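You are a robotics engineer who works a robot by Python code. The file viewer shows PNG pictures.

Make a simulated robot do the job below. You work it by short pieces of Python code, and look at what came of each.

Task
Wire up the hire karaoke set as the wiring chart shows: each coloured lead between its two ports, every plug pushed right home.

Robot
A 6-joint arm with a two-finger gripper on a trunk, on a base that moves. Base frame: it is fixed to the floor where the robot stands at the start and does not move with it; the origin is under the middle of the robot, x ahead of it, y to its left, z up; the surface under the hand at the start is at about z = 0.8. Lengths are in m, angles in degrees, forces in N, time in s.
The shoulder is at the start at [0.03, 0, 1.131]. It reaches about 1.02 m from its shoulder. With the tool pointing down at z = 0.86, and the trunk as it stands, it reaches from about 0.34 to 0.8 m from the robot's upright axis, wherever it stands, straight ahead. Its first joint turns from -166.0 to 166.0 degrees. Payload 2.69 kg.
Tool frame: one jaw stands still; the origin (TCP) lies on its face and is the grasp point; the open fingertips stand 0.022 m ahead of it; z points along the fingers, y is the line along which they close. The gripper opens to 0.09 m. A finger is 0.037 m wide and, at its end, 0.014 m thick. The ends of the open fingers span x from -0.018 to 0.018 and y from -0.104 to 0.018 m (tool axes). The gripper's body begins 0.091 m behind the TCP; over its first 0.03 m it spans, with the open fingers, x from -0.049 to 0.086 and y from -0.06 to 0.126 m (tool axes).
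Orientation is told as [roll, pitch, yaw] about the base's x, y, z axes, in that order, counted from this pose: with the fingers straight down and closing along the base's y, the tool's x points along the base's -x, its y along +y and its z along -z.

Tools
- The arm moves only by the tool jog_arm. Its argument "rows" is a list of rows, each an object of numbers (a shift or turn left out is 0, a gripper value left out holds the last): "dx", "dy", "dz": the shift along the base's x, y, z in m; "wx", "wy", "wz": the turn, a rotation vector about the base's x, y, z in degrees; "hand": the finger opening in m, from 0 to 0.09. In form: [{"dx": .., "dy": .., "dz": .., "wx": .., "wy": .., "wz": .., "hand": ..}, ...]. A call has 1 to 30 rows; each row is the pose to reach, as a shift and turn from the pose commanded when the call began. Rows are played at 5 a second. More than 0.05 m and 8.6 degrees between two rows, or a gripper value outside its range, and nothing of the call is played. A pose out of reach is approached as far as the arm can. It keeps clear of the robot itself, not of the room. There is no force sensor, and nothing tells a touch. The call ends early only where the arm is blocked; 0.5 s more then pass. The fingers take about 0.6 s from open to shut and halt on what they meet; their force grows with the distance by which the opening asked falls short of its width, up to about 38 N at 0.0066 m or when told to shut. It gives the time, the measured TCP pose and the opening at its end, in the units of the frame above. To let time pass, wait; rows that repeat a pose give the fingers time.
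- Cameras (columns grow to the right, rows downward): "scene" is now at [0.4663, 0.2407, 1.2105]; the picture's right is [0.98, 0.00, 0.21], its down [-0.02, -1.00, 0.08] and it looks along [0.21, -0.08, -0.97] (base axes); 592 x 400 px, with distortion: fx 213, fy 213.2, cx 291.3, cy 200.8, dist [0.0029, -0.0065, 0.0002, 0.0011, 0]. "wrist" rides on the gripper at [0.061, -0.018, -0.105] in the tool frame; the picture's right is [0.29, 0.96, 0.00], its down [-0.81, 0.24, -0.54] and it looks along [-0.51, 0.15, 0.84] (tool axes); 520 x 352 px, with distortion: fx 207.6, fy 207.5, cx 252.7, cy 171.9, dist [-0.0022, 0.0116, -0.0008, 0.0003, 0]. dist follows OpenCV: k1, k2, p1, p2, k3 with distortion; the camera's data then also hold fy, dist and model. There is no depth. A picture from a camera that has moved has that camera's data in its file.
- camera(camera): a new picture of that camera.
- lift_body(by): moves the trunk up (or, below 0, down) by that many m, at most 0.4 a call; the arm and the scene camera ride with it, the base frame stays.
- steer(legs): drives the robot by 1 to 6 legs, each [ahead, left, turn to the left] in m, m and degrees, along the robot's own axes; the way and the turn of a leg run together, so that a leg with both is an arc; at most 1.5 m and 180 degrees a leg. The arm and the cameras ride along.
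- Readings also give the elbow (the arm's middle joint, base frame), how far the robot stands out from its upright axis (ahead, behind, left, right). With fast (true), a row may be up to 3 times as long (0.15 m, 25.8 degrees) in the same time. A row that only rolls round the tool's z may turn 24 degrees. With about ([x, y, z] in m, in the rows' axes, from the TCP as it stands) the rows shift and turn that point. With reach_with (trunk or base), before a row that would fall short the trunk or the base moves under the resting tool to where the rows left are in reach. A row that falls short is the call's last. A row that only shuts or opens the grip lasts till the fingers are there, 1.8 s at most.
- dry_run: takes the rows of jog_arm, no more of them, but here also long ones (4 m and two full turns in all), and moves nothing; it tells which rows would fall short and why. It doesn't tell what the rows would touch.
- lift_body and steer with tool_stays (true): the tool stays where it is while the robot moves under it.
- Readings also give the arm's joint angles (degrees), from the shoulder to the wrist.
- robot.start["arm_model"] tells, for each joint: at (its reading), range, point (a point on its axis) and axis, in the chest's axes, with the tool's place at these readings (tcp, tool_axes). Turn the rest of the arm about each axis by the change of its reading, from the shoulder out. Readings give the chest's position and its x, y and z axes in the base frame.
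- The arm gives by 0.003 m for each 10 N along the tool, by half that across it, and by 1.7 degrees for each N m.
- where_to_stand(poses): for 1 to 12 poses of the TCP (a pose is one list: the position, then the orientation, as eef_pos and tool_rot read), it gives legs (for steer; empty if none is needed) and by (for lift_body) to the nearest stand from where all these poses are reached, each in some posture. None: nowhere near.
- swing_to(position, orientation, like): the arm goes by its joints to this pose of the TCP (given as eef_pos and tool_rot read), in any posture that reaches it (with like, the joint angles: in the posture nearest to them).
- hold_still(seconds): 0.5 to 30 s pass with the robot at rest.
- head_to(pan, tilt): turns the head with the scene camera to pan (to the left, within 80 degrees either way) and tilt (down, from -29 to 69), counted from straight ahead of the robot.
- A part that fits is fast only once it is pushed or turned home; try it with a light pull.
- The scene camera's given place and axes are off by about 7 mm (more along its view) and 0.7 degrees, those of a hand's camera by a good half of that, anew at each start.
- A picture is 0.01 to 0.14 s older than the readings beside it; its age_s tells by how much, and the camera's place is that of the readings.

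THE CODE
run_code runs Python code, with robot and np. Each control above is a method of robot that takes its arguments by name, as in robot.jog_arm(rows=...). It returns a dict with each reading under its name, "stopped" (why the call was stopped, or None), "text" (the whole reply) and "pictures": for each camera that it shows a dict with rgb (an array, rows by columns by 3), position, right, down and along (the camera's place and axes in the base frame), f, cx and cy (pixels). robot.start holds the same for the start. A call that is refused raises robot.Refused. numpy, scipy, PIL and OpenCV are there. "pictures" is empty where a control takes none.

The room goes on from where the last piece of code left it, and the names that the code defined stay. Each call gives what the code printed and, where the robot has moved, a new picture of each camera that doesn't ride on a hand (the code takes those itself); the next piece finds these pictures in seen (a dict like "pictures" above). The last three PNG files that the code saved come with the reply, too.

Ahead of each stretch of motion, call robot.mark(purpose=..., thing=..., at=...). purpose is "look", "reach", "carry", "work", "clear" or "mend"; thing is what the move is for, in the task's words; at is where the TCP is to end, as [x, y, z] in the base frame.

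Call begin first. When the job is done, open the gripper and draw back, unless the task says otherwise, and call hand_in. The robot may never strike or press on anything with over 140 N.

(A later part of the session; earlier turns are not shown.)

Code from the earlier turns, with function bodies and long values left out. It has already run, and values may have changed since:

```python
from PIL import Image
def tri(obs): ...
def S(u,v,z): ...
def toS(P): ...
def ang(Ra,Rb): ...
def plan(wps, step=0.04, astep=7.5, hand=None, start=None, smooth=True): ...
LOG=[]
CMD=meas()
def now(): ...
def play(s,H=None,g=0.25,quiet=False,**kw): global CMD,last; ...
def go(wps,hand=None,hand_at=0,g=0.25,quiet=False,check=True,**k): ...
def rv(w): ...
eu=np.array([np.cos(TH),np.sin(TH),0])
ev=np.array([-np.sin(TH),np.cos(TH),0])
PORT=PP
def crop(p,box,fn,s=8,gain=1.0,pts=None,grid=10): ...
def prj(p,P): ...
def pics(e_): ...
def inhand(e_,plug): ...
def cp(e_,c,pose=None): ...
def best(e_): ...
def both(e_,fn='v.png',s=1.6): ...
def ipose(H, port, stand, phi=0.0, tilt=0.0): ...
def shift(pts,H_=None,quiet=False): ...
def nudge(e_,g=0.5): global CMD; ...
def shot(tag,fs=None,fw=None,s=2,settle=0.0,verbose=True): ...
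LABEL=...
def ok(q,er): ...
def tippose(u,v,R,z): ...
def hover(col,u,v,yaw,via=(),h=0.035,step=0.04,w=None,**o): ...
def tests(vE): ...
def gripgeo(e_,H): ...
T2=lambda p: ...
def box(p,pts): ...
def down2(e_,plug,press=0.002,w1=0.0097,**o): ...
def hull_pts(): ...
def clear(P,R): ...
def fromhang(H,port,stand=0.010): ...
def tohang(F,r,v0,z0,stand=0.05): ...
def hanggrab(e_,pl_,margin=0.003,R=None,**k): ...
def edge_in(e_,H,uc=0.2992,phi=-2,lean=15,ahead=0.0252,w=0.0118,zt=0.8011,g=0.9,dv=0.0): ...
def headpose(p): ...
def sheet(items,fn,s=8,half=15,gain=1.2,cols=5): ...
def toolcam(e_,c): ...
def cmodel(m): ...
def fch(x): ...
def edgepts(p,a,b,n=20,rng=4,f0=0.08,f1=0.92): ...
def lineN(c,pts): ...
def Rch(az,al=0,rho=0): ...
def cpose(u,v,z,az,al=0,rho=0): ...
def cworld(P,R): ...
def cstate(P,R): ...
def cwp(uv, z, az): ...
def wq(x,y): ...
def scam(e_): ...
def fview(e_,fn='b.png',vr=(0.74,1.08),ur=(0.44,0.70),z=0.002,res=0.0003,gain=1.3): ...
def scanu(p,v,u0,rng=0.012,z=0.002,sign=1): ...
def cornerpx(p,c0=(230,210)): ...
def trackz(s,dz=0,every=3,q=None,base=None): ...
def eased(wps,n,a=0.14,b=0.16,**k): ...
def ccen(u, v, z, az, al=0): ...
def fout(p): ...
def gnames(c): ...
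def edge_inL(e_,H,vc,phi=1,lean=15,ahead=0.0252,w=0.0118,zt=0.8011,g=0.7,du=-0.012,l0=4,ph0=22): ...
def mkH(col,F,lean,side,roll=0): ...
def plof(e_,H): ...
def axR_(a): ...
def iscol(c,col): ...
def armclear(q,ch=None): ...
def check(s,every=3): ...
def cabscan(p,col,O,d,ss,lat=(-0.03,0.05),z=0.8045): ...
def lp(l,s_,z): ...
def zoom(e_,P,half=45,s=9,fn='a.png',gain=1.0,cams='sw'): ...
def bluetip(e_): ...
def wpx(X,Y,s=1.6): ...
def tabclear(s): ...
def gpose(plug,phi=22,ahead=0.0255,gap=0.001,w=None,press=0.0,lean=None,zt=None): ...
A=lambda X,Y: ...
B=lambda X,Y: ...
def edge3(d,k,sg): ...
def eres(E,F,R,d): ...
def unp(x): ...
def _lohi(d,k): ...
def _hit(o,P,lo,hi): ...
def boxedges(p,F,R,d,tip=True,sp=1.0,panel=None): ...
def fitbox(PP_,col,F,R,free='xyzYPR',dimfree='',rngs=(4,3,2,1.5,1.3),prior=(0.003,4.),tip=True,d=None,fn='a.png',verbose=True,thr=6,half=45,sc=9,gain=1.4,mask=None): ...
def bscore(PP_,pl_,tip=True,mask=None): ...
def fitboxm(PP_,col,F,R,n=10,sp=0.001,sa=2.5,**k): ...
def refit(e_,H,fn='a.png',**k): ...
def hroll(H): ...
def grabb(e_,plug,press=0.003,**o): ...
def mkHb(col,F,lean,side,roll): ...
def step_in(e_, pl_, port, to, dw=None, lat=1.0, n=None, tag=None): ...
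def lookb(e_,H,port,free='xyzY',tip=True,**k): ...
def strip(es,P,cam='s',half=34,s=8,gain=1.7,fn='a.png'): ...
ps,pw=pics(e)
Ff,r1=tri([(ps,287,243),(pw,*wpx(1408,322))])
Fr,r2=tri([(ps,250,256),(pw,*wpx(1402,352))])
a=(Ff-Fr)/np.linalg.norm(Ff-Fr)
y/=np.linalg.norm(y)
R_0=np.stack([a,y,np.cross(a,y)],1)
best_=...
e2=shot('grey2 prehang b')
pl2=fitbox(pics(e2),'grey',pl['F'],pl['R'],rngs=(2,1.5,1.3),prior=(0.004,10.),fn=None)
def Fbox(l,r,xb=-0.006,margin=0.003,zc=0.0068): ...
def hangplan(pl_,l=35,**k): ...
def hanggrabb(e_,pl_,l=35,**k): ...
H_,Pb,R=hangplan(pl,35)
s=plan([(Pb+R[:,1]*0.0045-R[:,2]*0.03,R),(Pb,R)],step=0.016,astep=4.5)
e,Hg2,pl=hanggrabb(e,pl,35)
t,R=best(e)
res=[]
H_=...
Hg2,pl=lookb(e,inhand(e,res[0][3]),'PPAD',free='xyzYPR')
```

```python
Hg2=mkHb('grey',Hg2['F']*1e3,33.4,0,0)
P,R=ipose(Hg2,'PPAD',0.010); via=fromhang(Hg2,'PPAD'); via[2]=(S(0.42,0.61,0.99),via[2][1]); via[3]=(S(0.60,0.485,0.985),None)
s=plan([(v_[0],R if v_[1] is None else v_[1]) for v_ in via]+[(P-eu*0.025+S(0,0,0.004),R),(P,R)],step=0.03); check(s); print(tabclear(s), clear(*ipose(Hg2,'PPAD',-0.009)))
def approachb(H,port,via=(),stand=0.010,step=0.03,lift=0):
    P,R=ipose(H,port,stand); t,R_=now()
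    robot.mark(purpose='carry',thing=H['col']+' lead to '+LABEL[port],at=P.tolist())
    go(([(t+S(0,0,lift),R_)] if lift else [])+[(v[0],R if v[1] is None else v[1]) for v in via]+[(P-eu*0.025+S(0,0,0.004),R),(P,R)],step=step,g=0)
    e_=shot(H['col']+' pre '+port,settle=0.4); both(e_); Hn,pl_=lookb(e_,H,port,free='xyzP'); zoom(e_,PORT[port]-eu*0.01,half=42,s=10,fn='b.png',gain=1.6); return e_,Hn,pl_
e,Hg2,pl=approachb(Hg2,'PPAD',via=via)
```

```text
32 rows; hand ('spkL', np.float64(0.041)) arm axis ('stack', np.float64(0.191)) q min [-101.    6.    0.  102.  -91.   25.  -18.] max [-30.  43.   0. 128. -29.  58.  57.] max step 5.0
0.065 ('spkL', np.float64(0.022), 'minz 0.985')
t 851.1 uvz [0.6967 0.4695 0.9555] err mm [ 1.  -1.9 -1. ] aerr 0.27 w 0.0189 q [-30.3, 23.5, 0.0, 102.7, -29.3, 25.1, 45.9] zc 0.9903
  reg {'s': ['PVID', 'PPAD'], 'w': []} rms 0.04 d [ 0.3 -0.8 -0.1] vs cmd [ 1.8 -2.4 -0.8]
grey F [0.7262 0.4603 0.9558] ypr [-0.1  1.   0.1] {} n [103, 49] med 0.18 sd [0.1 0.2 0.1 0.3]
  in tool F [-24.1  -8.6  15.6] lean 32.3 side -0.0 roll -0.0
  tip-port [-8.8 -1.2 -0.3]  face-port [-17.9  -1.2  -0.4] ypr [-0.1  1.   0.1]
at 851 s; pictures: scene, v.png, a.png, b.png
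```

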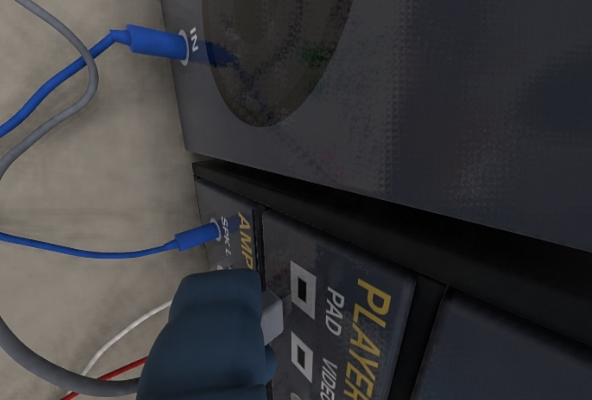

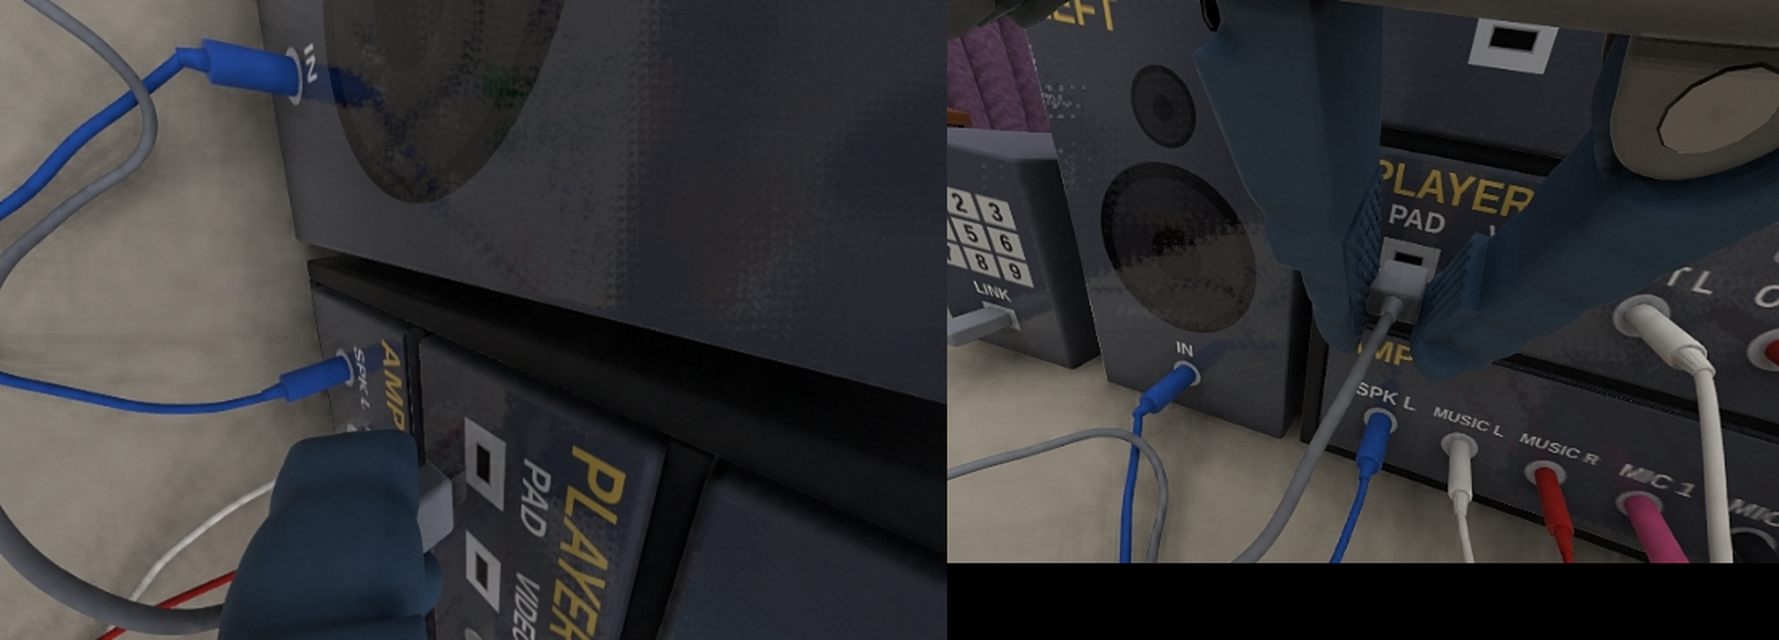

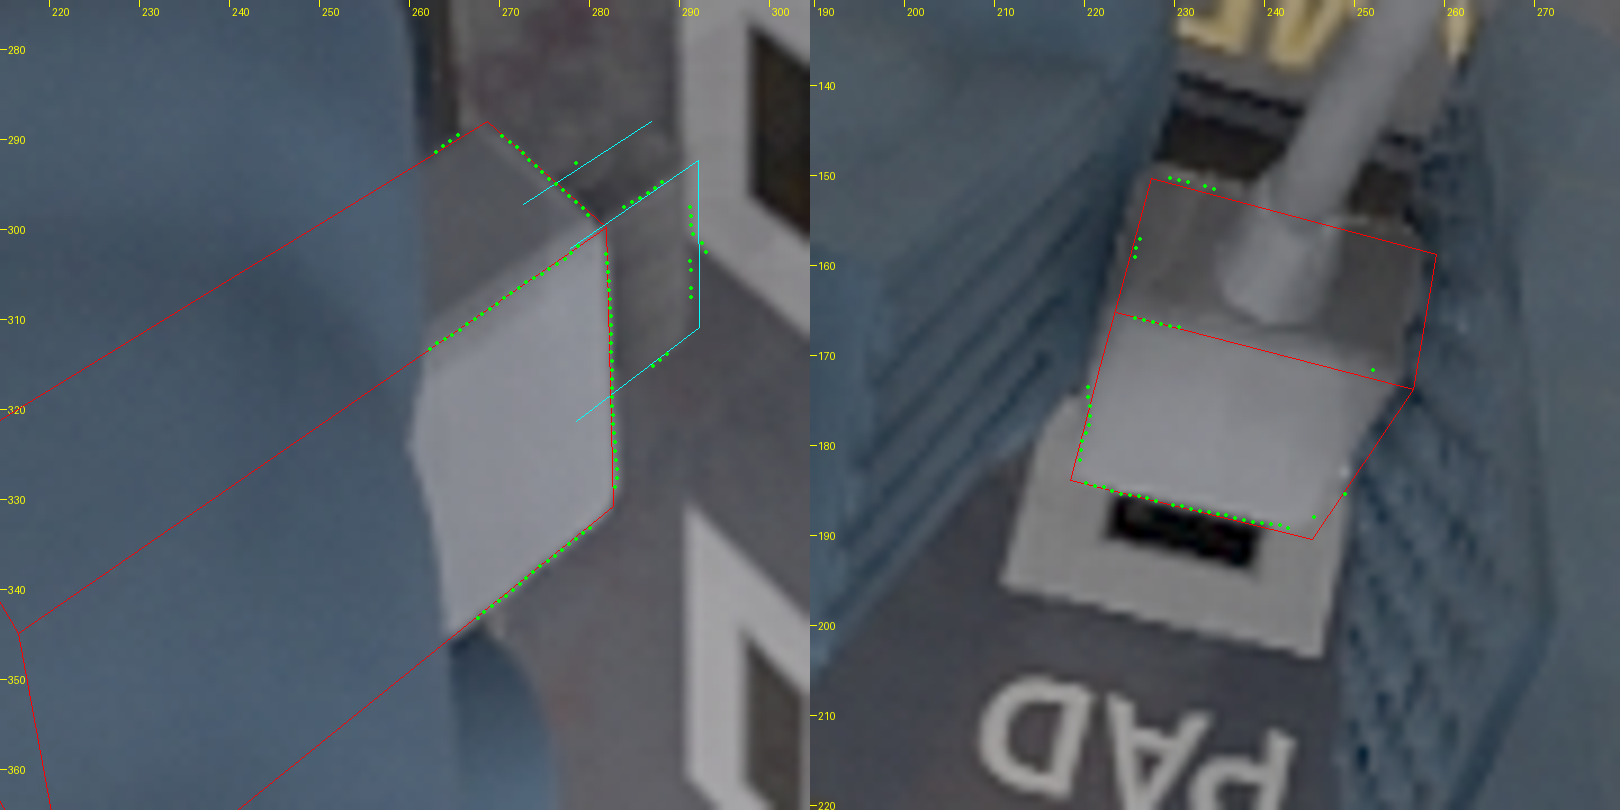

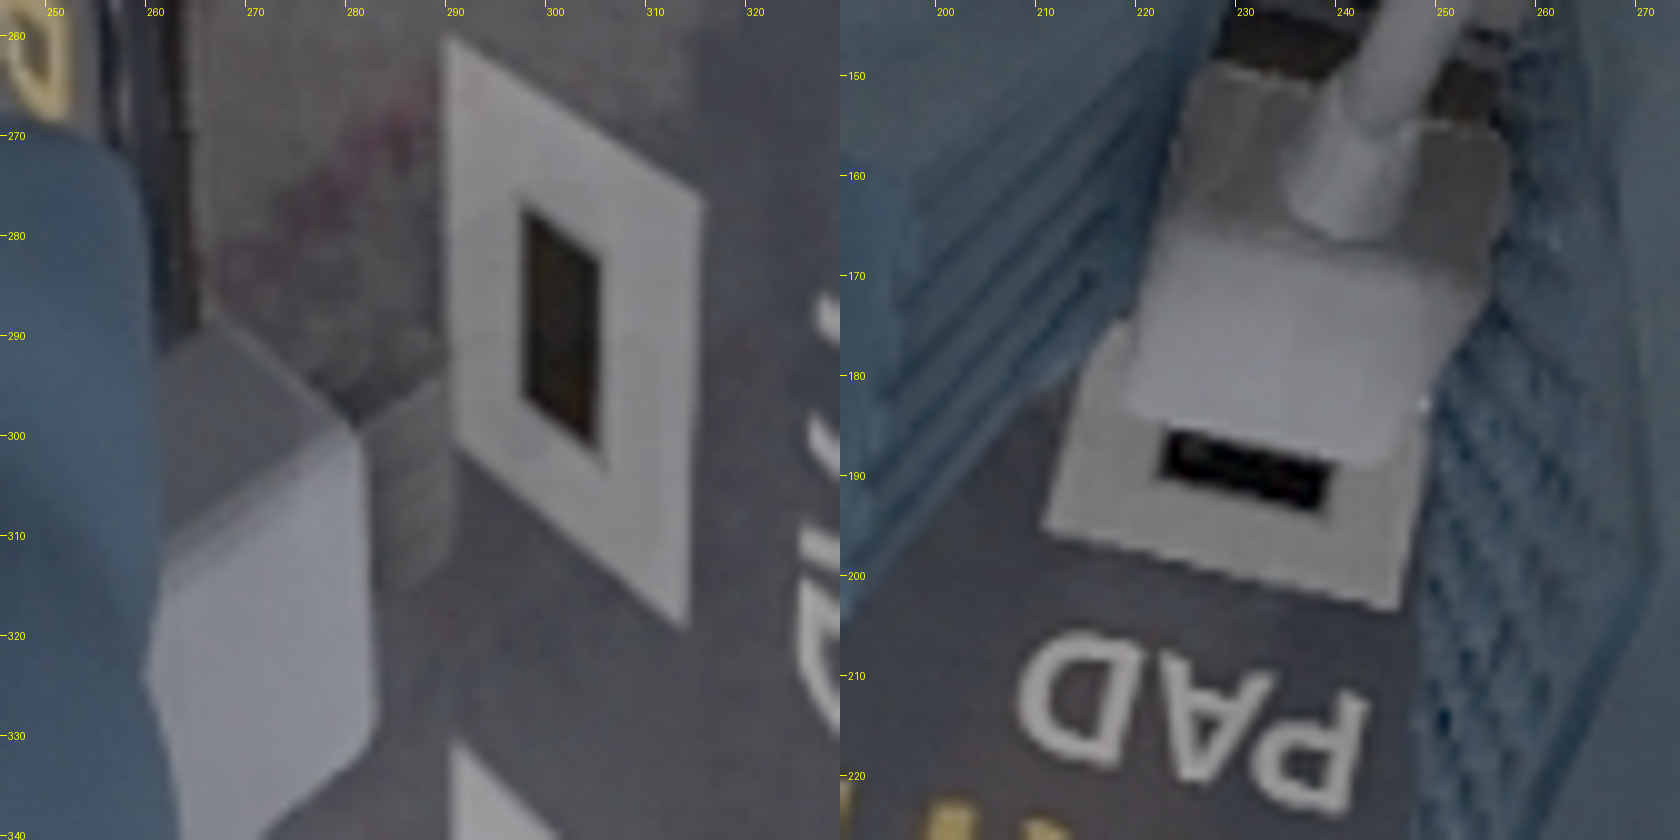

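```python
def rect(port,a,b,du=0): return np.array([PORT[port]+S(du,i*a,j*b) for i,j in ((1,-1),(1,1),(-1,1),(-1,-1),(1,-1))])
def overlay(e_,port,pl_=None,hole=(0.00695,0.00275),frame=(0.0148,0.0088),half=30,s=14,gain=1.6,fn='b.png',ghost=True):
    ims=[]
    for p in pics(e_):
        c=prj(p,PORT[port]-eu*0.008)[0]; pts=[(prj(p,rect(port,*hole)),'yellow'),(prj(p,rect(port,*frame)),'yellow')]
        if pl_ is not None:
            for k,sg in {(m[0],m[1]) for m in boxedges(p,pl_['F'],pl_['R'],pl_['d'],True,sp=2.)}: pts.append((prj(p,pl_['F']+edge3(pl_['d'],k,sg)@pl_['R'].T),'red' if k==0 else 'cyan'))
        ims.append(crop(p,(int(c[0])-half,int(c[1])-half,int(c[0])+half,int(c[1])+half),None,s,gain,pts))
    I=Image.new('RGB',(sum(i.width for i in ims),ims[0].height)); x=0
    for i in ims: I.paste(i,(x,0)); x+=i.width
    I.save(fn)
H3,pl3=lookb(e,mkHb('grey',(-24.3,-9.7,16.2),33,0,0),'PPAD',free='xyzYPR',fn=None)
overlay(e,'PPAD',pl3,half=36,s=12)
```

```text
grey F [0.7264 0.4602 0.9557] ypr [ 0.7  1.2 -0.4] {} n [101, 46] med 0.12 sd [0.1 0.2 0.1 0.6 0.4 0.3]
  in tool F [-24.2  -8.8  15.9] lean 32.1 side 0.8 roll -0.4
  tip-port [-8.6 -1.2 -0.4]  face-port [-17.7  -1.3  -0.6] ypr [ 0.7  1.2 -0.4]
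at 851 s; pictures: b.png
```

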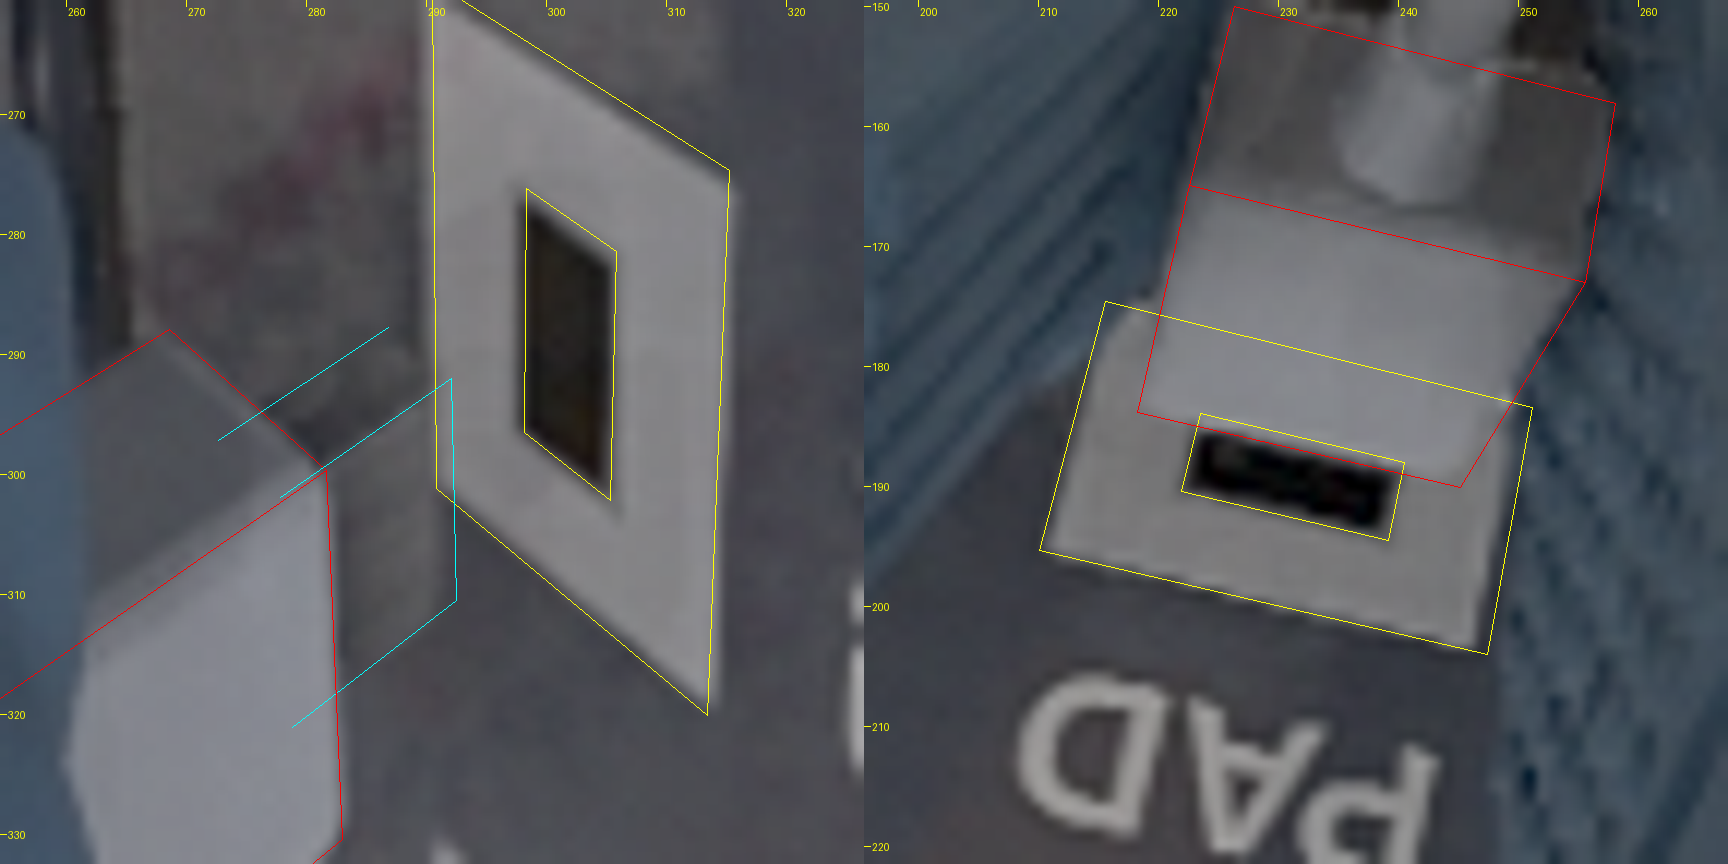

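```python
Hg2=H3; pl=pl3
e=step_in(e,pl,'PPAD',-2.8,dw=(0.3,0.8,-0.3),lat=1.1)
Hg2,pl=lookb(e,Hg2,'PPAD',free='xyz',fn=None); overlay(e,'PPAD',pl,half=32,s=13)
```

```text
t 852.3 uvz [0.7039 0.4721 0.9568] err mm [ 2.4 -0.8 -0.7] aerr 0.40 w 0.0189 q [-30.2, 24.5, 0.0, 100.9, -27.6, 26.3, 44.1] zc 0.9903
Traceback (most recent call last):
  File "code40", line 7, in reg
    e_.pop('obs',None); e_.pop('reg',None); ob=detect(e_,0.007); t0,R0_=best0(e_)
                                               ~~~~~~^^^^^^^^^^
  File "code39", line 22, in detect
    p=cp(e_,c); o={k:findport(p,k,tol=tol) for k in PORT}; e_['obs'][c]={k:v[0] for k,v in o.items() if v}
                     ~~~~~~~~^^^^^^^^^^^^^
  File "code24", line 16, in findport
    im=patch(p,C,ev,ez,half,res).astype(float); g=im.min(2); n=g.shape[0]
       ~~~~~^^^^^^^^^^^^^^^^^^^^
  File "code24", line 8, in patch
    return np.array(rect(p,C,ex,ey,(-half,half),(-half,half),res,grid=0))
                    ~~~~^^^^^^^^^^^^^^^^^^^^^^^^^^^^^^^^^^^^^^^^^^^^^^^^
TypeError: rect() got an unexpected keyword argument 'grid'
at 852 s; pictures: scene
```

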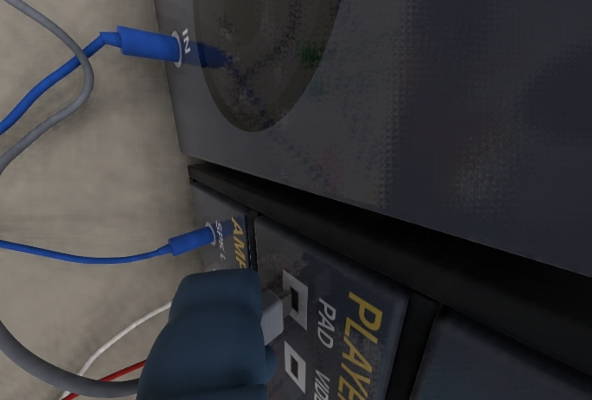

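```python
import linecache,re,ast
prect=rect
src=[]
for k,v in linecache.cache.items():
    if str(k).startswith('code') and len(v)>2:
        txt=''.join(v[2])
        if re.search(r'^def rect\(',txt,re.M):
            for n_ in ast.parse(txt).body:
                if isinstance(n_,ast.FunctionDef) and n_.name=='rect': src.append((k,ast.get_source_segment(txt,n_)))
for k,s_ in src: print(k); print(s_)
```

```text
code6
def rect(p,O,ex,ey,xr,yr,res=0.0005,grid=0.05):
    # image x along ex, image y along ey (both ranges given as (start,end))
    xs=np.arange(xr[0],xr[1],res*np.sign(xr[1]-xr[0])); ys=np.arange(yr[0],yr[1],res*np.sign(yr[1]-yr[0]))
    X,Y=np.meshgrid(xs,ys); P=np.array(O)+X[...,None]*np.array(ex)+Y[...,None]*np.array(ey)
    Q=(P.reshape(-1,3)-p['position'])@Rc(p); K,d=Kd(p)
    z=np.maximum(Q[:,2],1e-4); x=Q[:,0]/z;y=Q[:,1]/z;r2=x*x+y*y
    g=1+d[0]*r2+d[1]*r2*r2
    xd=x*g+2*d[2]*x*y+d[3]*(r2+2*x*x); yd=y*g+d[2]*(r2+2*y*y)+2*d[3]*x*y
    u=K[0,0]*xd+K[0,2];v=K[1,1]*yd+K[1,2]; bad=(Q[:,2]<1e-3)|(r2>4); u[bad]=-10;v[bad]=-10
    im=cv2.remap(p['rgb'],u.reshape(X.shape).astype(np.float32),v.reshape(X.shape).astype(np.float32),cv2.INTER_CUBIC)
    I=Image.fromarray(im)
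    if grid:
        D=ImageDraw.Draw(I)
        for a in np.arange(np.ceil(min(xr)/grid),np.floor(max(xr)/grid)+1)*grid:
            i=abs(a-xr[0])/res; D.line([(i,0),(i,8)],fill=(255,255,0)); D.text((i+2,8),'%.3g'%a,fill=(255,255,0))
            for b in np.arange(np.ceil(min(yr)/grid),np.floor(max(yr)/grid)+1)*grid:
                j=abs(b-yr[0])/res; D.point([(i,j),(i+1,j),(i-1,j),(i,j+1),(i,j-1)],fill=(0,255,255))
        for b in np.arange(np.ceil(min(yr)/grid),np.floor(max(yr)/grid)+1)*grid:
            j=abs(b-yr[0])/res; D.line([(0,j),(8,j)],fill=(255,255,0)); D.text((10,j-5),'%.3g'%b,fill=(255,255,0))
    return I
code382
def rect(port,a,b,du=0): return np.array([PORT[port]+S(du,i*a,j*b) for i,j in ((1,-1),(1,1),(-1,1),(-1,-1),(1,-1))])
at 852 s; pictures: none, as the robot has not moved
```

```python
exec(src[0][1])
def overlay(e_,port,pl_=None,hole=(0.0067,0.0026),frame=(0.0145,0.0088),half=30,s=14,gain=1.6,fn='b.png'):
    ims=[]
    for p in pics(e_):
        c=prj(p,PORT[port]-eu*0.008)[0]; pts=[(prj(p,prect(port,*hole)),'yellow'),(prj(p,prect(port,*frame)),'yellow')]
        if pl_ is not None:
            for k,sg in {(m[0],m[1]) for m in boxedges(p,pl_['F'],pl_['R'],pl_['d'],True,sp=2.)}: pts.append((prj(p,pl_['F']+edge3(pl_['d'],k,sg)@pl_['R'].T),'red' if k==0 else 'cyan'))
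        ims.append(crop(p,(int(c[0])-half,int(c[1])-half,int(c[0])+half,int(c[1])+half),None,s,gain,pts))
    I=Image.new('RGB',(sum(i.width for i in ims),ims[0].height)); x=0
    for i in ims: I.paste(i,(x,0)); x+=i.width
    I.save(fn)
defs={}
for k,v in linecache.cache.items():
    if re.fullmatch(r'code\d+',str(k)) and len(v)>2:
        try:
            for n_ in ast.parse(''.join(v[2])).body:
                if isinstance(n_,ast.FunctionDef): defs.setdefault(n_.name,[]).append(int(k[4:]))
        except SyntaxError: pass
print('not callable:',[n_ for n_ in defs if not callable(globals().get(n_))])
print('redefined lately:',{n_:v for n_,v in defs.items() if len(v)>1 and max(v)>325})
e=shot('grey at PPAD'); Hg2,pl=lookb(e,Hg2,'PPAD',free='xyz',fn=None); overlay(e,'PPAD',pl,half=32,s=13)
```

```text
not callable: ['px', 'T']
redefined lately: {'rect': [6, 382], 'refit': [32, 303, 363], 'gpose': [36, 357], 'strip': [164, 375], 'overlay': [382, 385]}
  reg {'s': ['PVID'], 'w': []} rms 0.01 d [ 0.   0.4 -0.9] vs cmd [ 1.9 -0.9 -1.4]
grey F [0.7323 0.4631 0.9558] ypr [ 0.7  0.7 -0.4] {} n [113, 52] med 0.14 sd [0.1 0.1 0.1]
  in tool F [-24.2  -8.9  15.9] lean 32.1 side 0.8 roll -0.4
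  tip-port [-2.7  1.7 -0.3]  face-port [-11.8   1.6  -0.4] ypr [ 0.7  0.7 -0.4]
at 852 s; pictures: b.png
```

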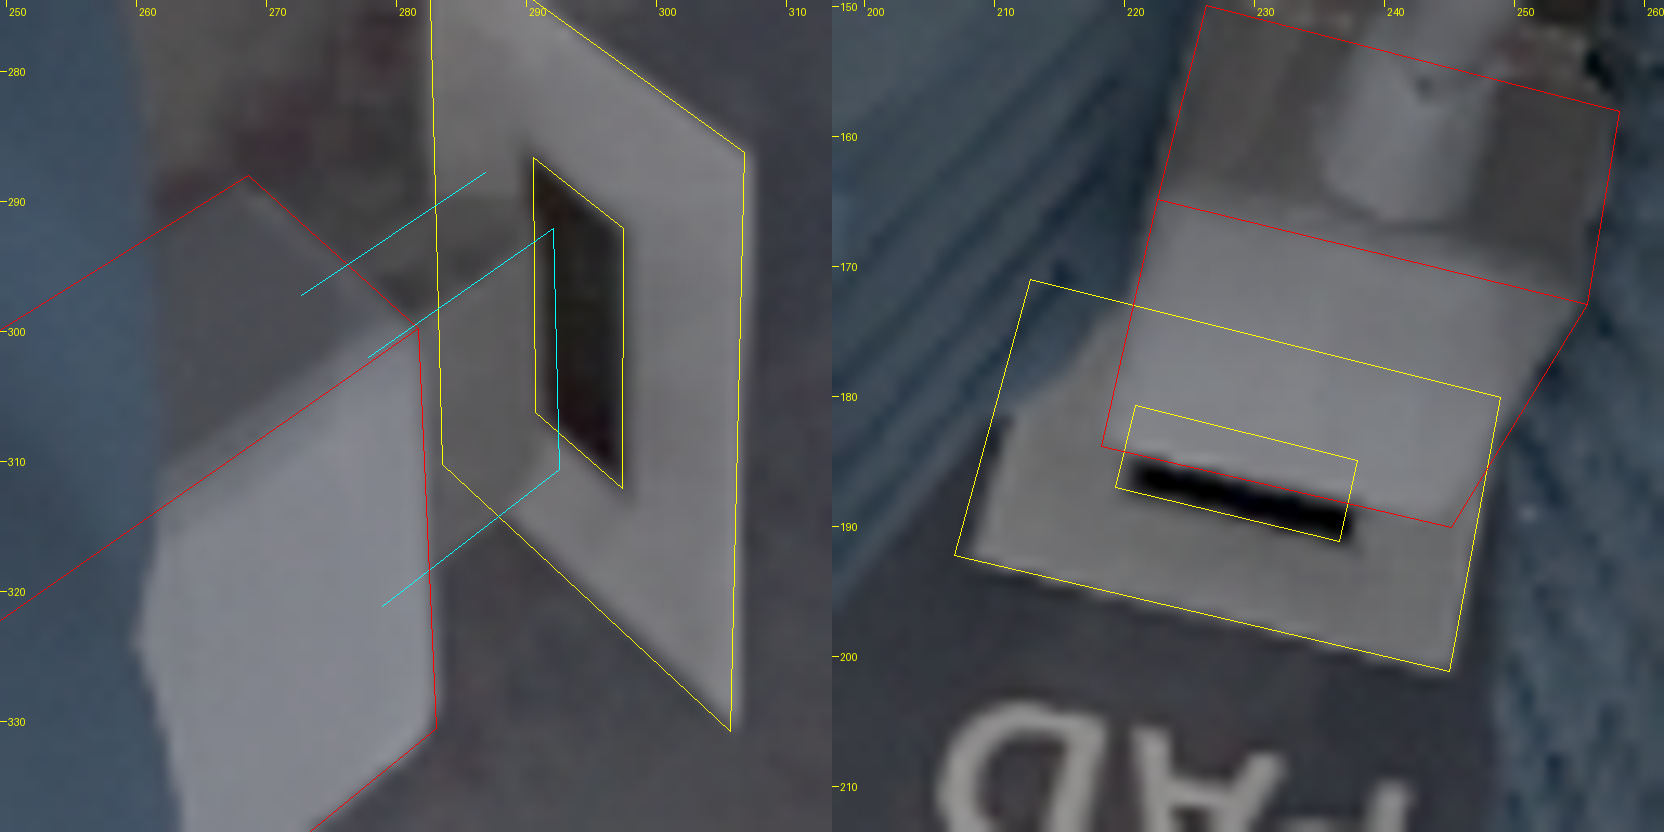

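```python
shift([(0.5,-1.3,0.3),(2.5,-1.2,0.3),(5,-1.2,0.3),(7.5,-1.2,0.3)])
e=shot('grey in PPAD'); Hg2,pl=lookb(e,Hg2,'PPAD',free='xyzP',tip=False,fn=None); overlay(e,'PPAD',pl,half=32,s=13)
```

```text
t 853.4 uvz [0.7081 0.4703 0.9576] err mm [-0.9 -1.4 -0.2] aerr 0.45 w 0.0189 q [-29.8, 25.3, 0.0, 99.8, -27.0, 26.5, 43.2] zc 0.9915
  reg {'s': ['PVID'], 'w': []} rms 0.00 d [-0.   0.1 -0.3] vs cmd [-0.5 -0.8 -1.6]
grey F [0.7375 0.4616 0.9562] ypr [ 0.7  2.7 -0.4] {} n [79, 57] med 0.13 sd [0.1 0.1 0.1 0.3]
  in tool F [-24.5  -9.3  15.7] lean 30.0 side 0.8 roll -0.4
  tip-port [2.5 0.2 0.4]  face-port [-6.5  0.1 -0. ] ypr [ 0.7  2.7 -0.4]
at 853 s; pictures: scene, b.png
```

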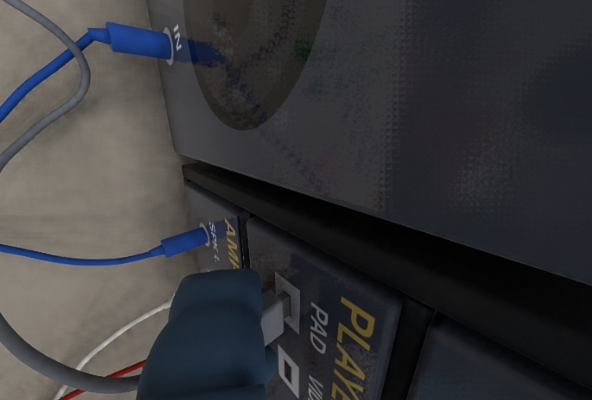

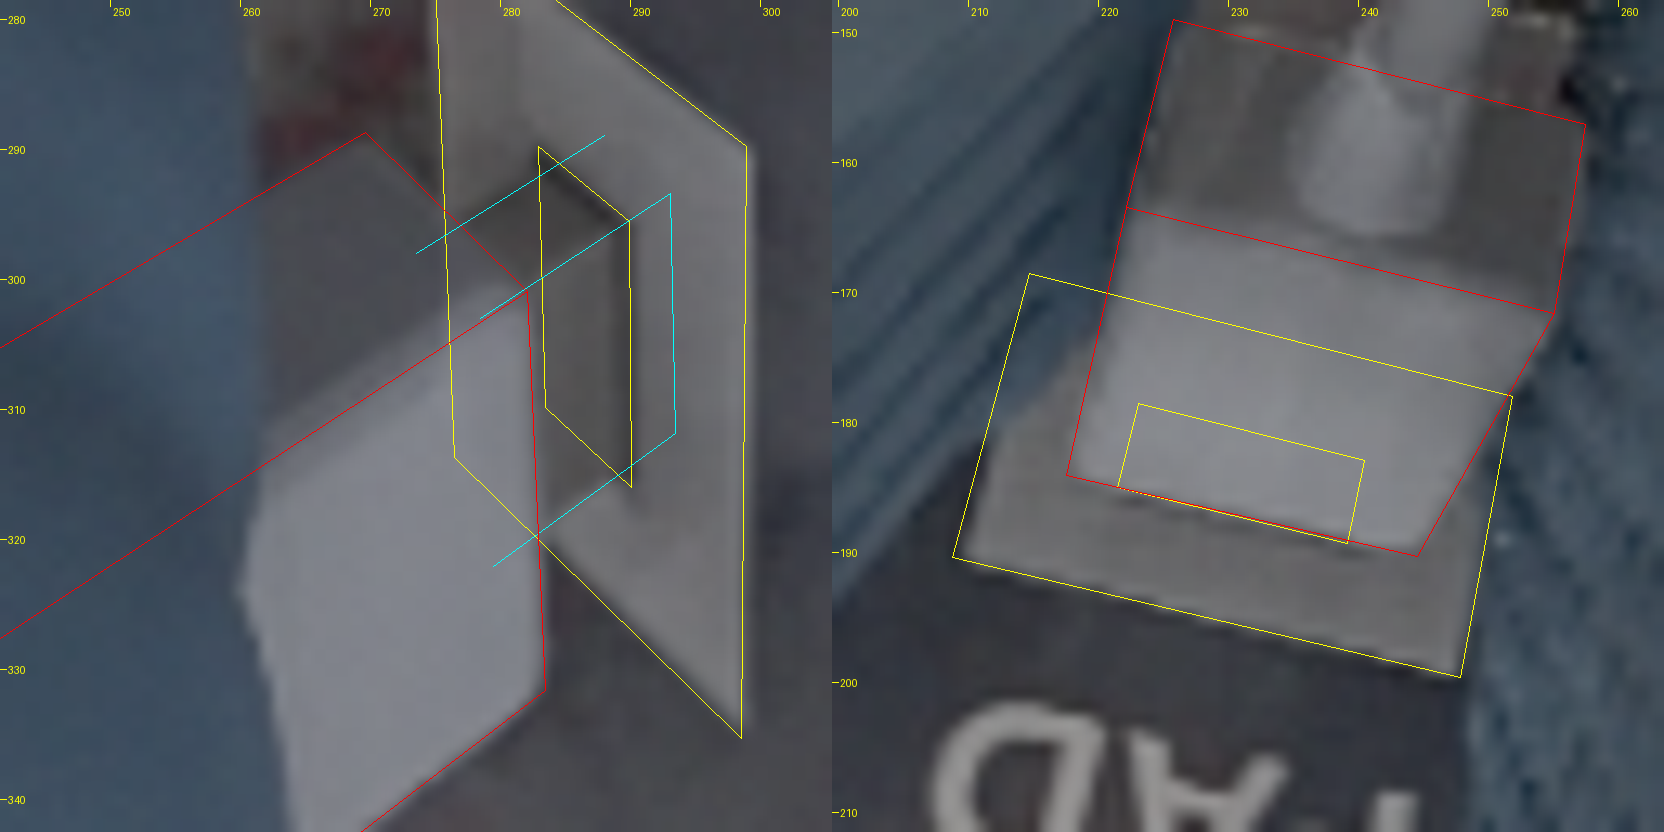

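```python
shift([(3,0,0.3),(6,0,0.5),(9,0,0.5),(10,0,0.5),(10,0,0.5)])
e=shot('grey pushed PPAD'); Hg2,pl=lookb(e,Hg2,'PPAD',free='xyzP',tip=False,fn=None); overlay(e,'PPAD',pl,half=32,s=13); ep=e
```

```text
t 854.5 uvz [0.7144 0.4711 0.9562] err mm [-4.6 -0.6 -2.1] aerr 0.40 w 0.0185 q [-29.6, 26.2, 0.0, 98.2, -25.9, 27.4, 42.0] zc 0.9902
  reg {'s': [], 'w': []} rms 0.00 d [0. 0. 0.] vs cmd [-4.5 -0.4 -1.7]
grey F [0.7436 0.4618 0.9565] ypr [ 0.5  2.5 -0.5] {} n [77, 59] med 0.13 sd [0.1 0.1 0.1 0.3]
  in tool F [-24.6  -9.4  15.8] lean 29.9 side 0.8 roll -0.4
  tip-port [8.6 0.4 0.6]  face-port [-0.4  0.3  0.2] ypr [ 0.5  2.5 -0.5]
at 855 s; pictures: scene, b.png
```

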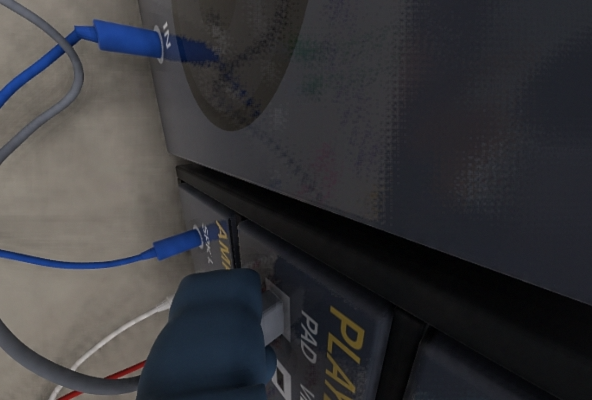

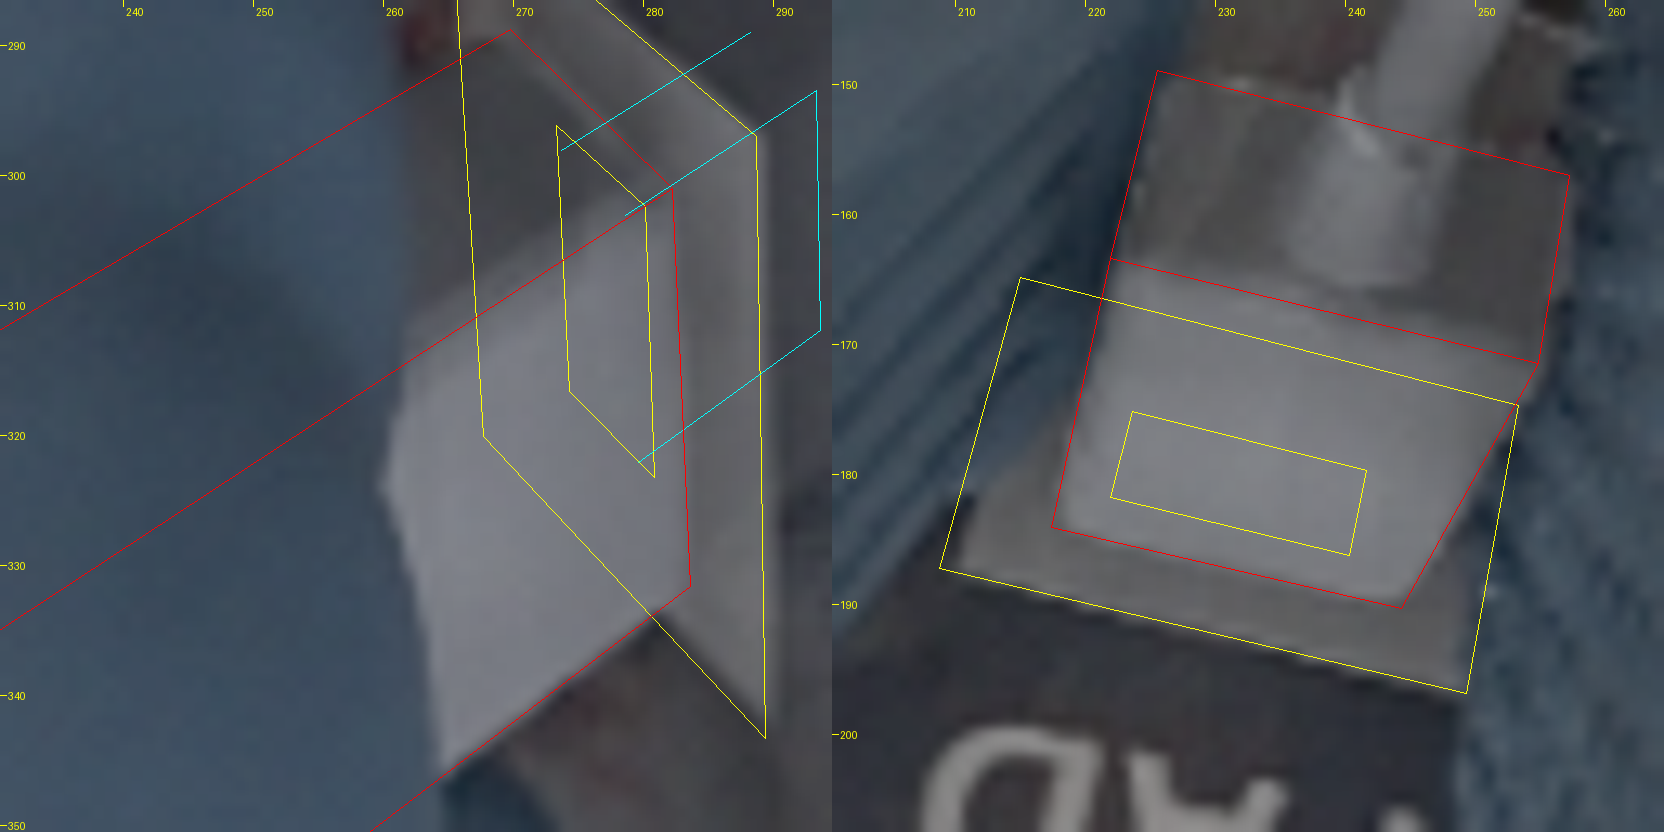

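```python
shift([(1.3,0,0),(2.5,0,0),(2.5,0,0)])
e=shot('grey pushed2 PPAD'); Hg2,pl=lookb(e,Hg2,'PPAD',free='xyzP',tip=False,fn=None); ep2=e
d=(toS(best(e)[0])-toS(CMD[0]))*1000; b=d[0]-3.2
shift([(b*0.55,0,0),(b,0,0)])
e=shot('grey eased PPAD'); Hg2,pl=lookb(e,Hg2,'PPAD',free='xyzP',tip=False,fn=None)
strip([ep,ep2,e],PORT['PPAD'])
```

```text
t 855.3 uvz [0.7145 0.4712 0.9564] err mm [-7.  -0.6 -1.9] aerr 0.58 w 0.0185 q [-29.5, 26.4, 0.0, 97.8, -25.3, 27.8, 41.5] zc 0.9902
  reg {'s': [], 'w': []} rms 0.00 d [0. 0. 0.] vs cmd [-7.  -0.4 -1.5]
grey F [0.7436 0.4617 0.9564] ypr [ 0.4  2.  -0.4] {} n [75, 55] med 0.12 sd [0.1 0.1 0.1 0.3]
  in tool F [-24.6  -9.4  15.8] lean 30.2 side 0.8 roll -0.4
  tip-port [8.6 0.3 0.5]  face-port [-0.5  0.2  0.2] ypr [ 0.4  2.  -0.4]
t 856.3 uvz [0.7144 0.471  0.9562] err mm [ 3.1 -0.7 -2.1] aerr 0.07 w 0.0186 q [-29.6, 25.6, 0.0, 98.9, -25.9, 26.9, 42.2] zc 0.9907
  reg {'s': [], 'w': []} rms 0.00 d [0. 0. 0.] vs cmd [ 3.  -0.5 -1.6]
grey F [0.7434 0.4617 0.9565] ypr [ 0.5  2.5 -0.1] {} n [78, 56] med 0.11 sd [0.1 0.1 0.1 0.4]
  in tool F [-24.5  -9.4  15.7] lean 30.1 side 0.8 roll -0.4
  tip-port [8.4 0.3 0.7]  face-port [-0.7  0.2  0.3] ypr [ 0.5  2.5 -0.1]
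at 856 s; pictures: scene, a.png
```

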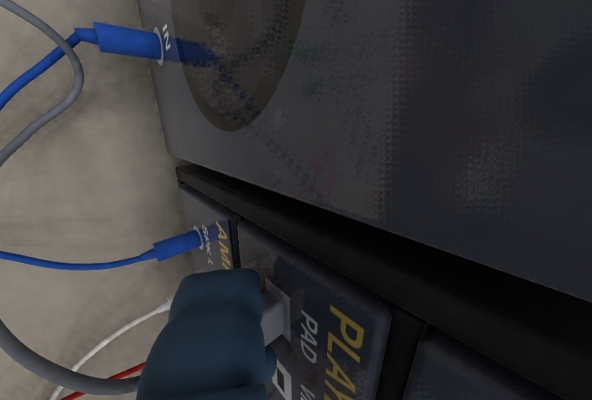

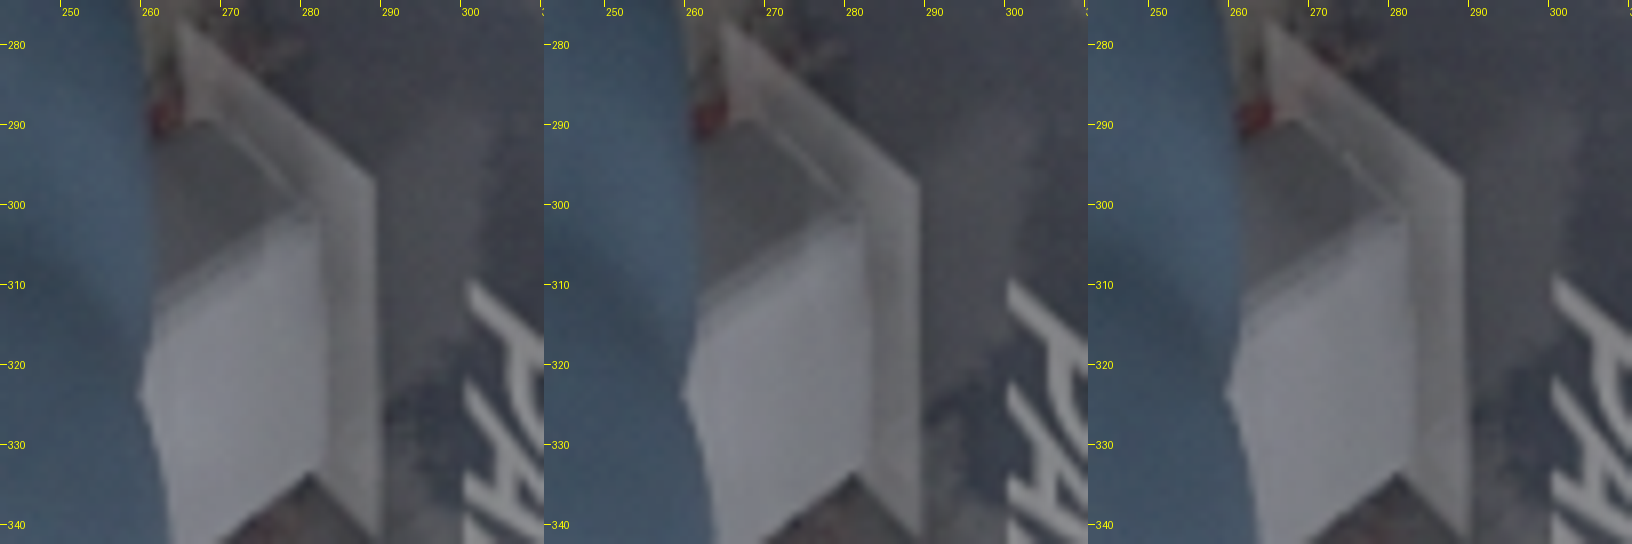

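```python
tags=[(k,x['tag']) for k,x in enumerate(LOG) if k>205]; print([t_ for t_ in tags if t_[1]!='swing'])
L={x['tag']:x for x in LOG}
ims=[]
for tag,c in (('blue over edge','s'),('blue over edge','w'),('grey hover','s'),('grey lifted','s'),('grey low','s'),('blue2 prehang','w')):
    p=cp(L[tag],c); q=prj(p,S(0.36,0.33,0.81))[0]; h_=34 if tag!='blue2 prehang' else 68
    print(tag,c,q.round(0)); ims.append(crop(p,(int(q[0])-h_,int(q[1])-h_,int(q[0])+h_,int(q[1])+h_),None,8 if h_==34 else 4,1.2))
I=Image.new('RGB',(544*3,544*2))
for i,m in enumerate(ims): I.paste(m,((i%3)*544,(i//3)*544))
I.save('a.png')
```

```text
[(206, 'blue up3'), (207, 'blue up4'), (208, 'blue held high'), (209, 'blue over edge'), (218, 'blue pre SPKL'), (219, 'blue in SPKL'), (220, 'blue in SPKL'), (221, 'blue pushed'), (222, 'blue eased'), (223, 'blue2 prehang'), (224, 'blue2 prehang b'), (225, 'blue2 closed'), (226, 'blue pre LIN'), (227, 'blue in LIN'), (228, 'blue2 centred'), (229, 'blue in LIN'), (230, 'blue pushed'), (231, 'blue2 pushed2'), (232, 'blue eased'), (233, 'grey hover'), (234, 'grey closed'), (235, 'grey lifted'), (236, 'grey high'), (237, 'grey high b'), (238, 'grey over edge'), (247, 'grey low'), (248, 'grey pre LINK'), (249, 'grey at LINK'), (250, 'grey in LINK'), (251, 'grey pushed LINK'), (252, 'grey pushed2 LINK'), (253, 'grey eased LINK'), (254, 'grey2 prehang'), (255, 'grey2 prehang b'), (256, 'grey2 closed'), (257, 'grey pre PPAD'), (258, 'grey at PPAD'), (259, 'grey at PPAD'), (260, 'grey in PPAD'), (261, 'grey pushed PPAD'), (262, 'grey pushed2 PPAD'), (263, 'grey eased PPAD')]
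blue over edge s [248. 205.]
blue over edge w [194.  36.]
grey hover s [571. 109.]
grey lifted s [478.  14.]
grey low s [274. 373.]
blue2 prehang w [491.   7.]
at 856 s; pictures: a.png
```

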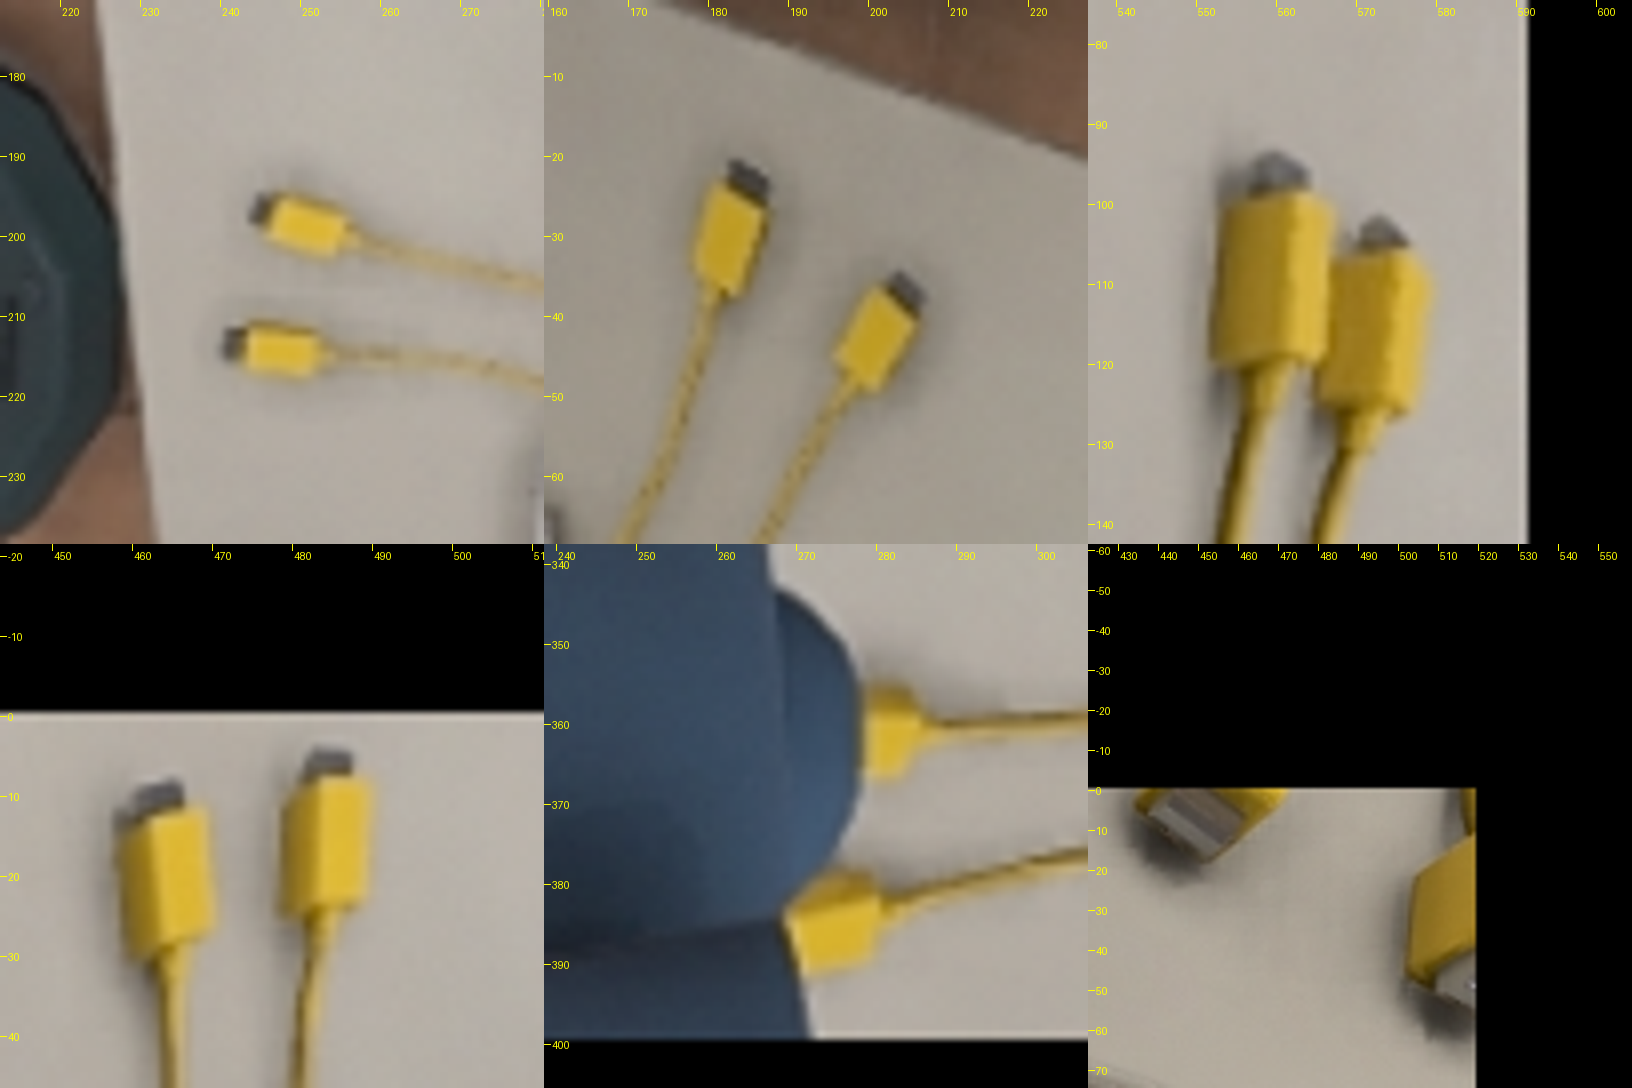

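```python
PPy=[cp(L['blue over edge'],'w'),cp(L['grey hover'],'s'),cp(L['grey lifted'],'s'),cp(L['blue over edge'],'s')]
Yp={}
for nm,fr,re_ in (('Y1',[(184.5,24.5),(574,106),(484.5,7.5),(246.3,197.3)],[(180.6,36.6),(570,125),(483,24),(255.5,199.8)]),('Y2',[(203.5,37.5),(560,99.5),(464,12),(243.2,213.6)],[(198,47.5),(559,120),(464.5,29),(252.3,214.5)])):
    Ff,r1=tri([(p,*q) for p,q in zip(PPy,fr)]); Fr,r2=tri([(p,*q) for p,q in zip(PPy,re_)]); d_=toS(Ff)-toS(Fr); yaw=np.degrees(np.arctan2(d_[1],d_[0])); print(nm,toS(Ff),r1,toS(Fr),r2,yaw)
    Yp[nm]=(Ff,Fr,yaw)
for k,x in enumerate(LOG):
    if k>=196 and k%3==0: pass
print([toS(p['position']).round(2) for p in PPy])
```

```text
Y1 [0.3518 0.3319 0.8156] [0.0328, 0.005, 0.0075, 0.0285] [0.3827 0.3202 0.8138] [0.0298, 0.0037, 0.0063, 0.027] 159.31702753385852
Y2 [0.3457 0.3245 0.7984] [0.0335, 0.0049, 0.01, 0.0277] [0.3782 0.314  0.7986] [0.031, 0.0046, 0.0104, 0.0253] 161.99085884945498
[array([0.21, 0.51, 1.56]), array([ 0.35, -0.26,  0.94]), array([ 0.33, -0.3 ,  1.24]), array([0.29, 0.61, 1.52])]
at 856 s; pictures: none, as the robot has not moved
```

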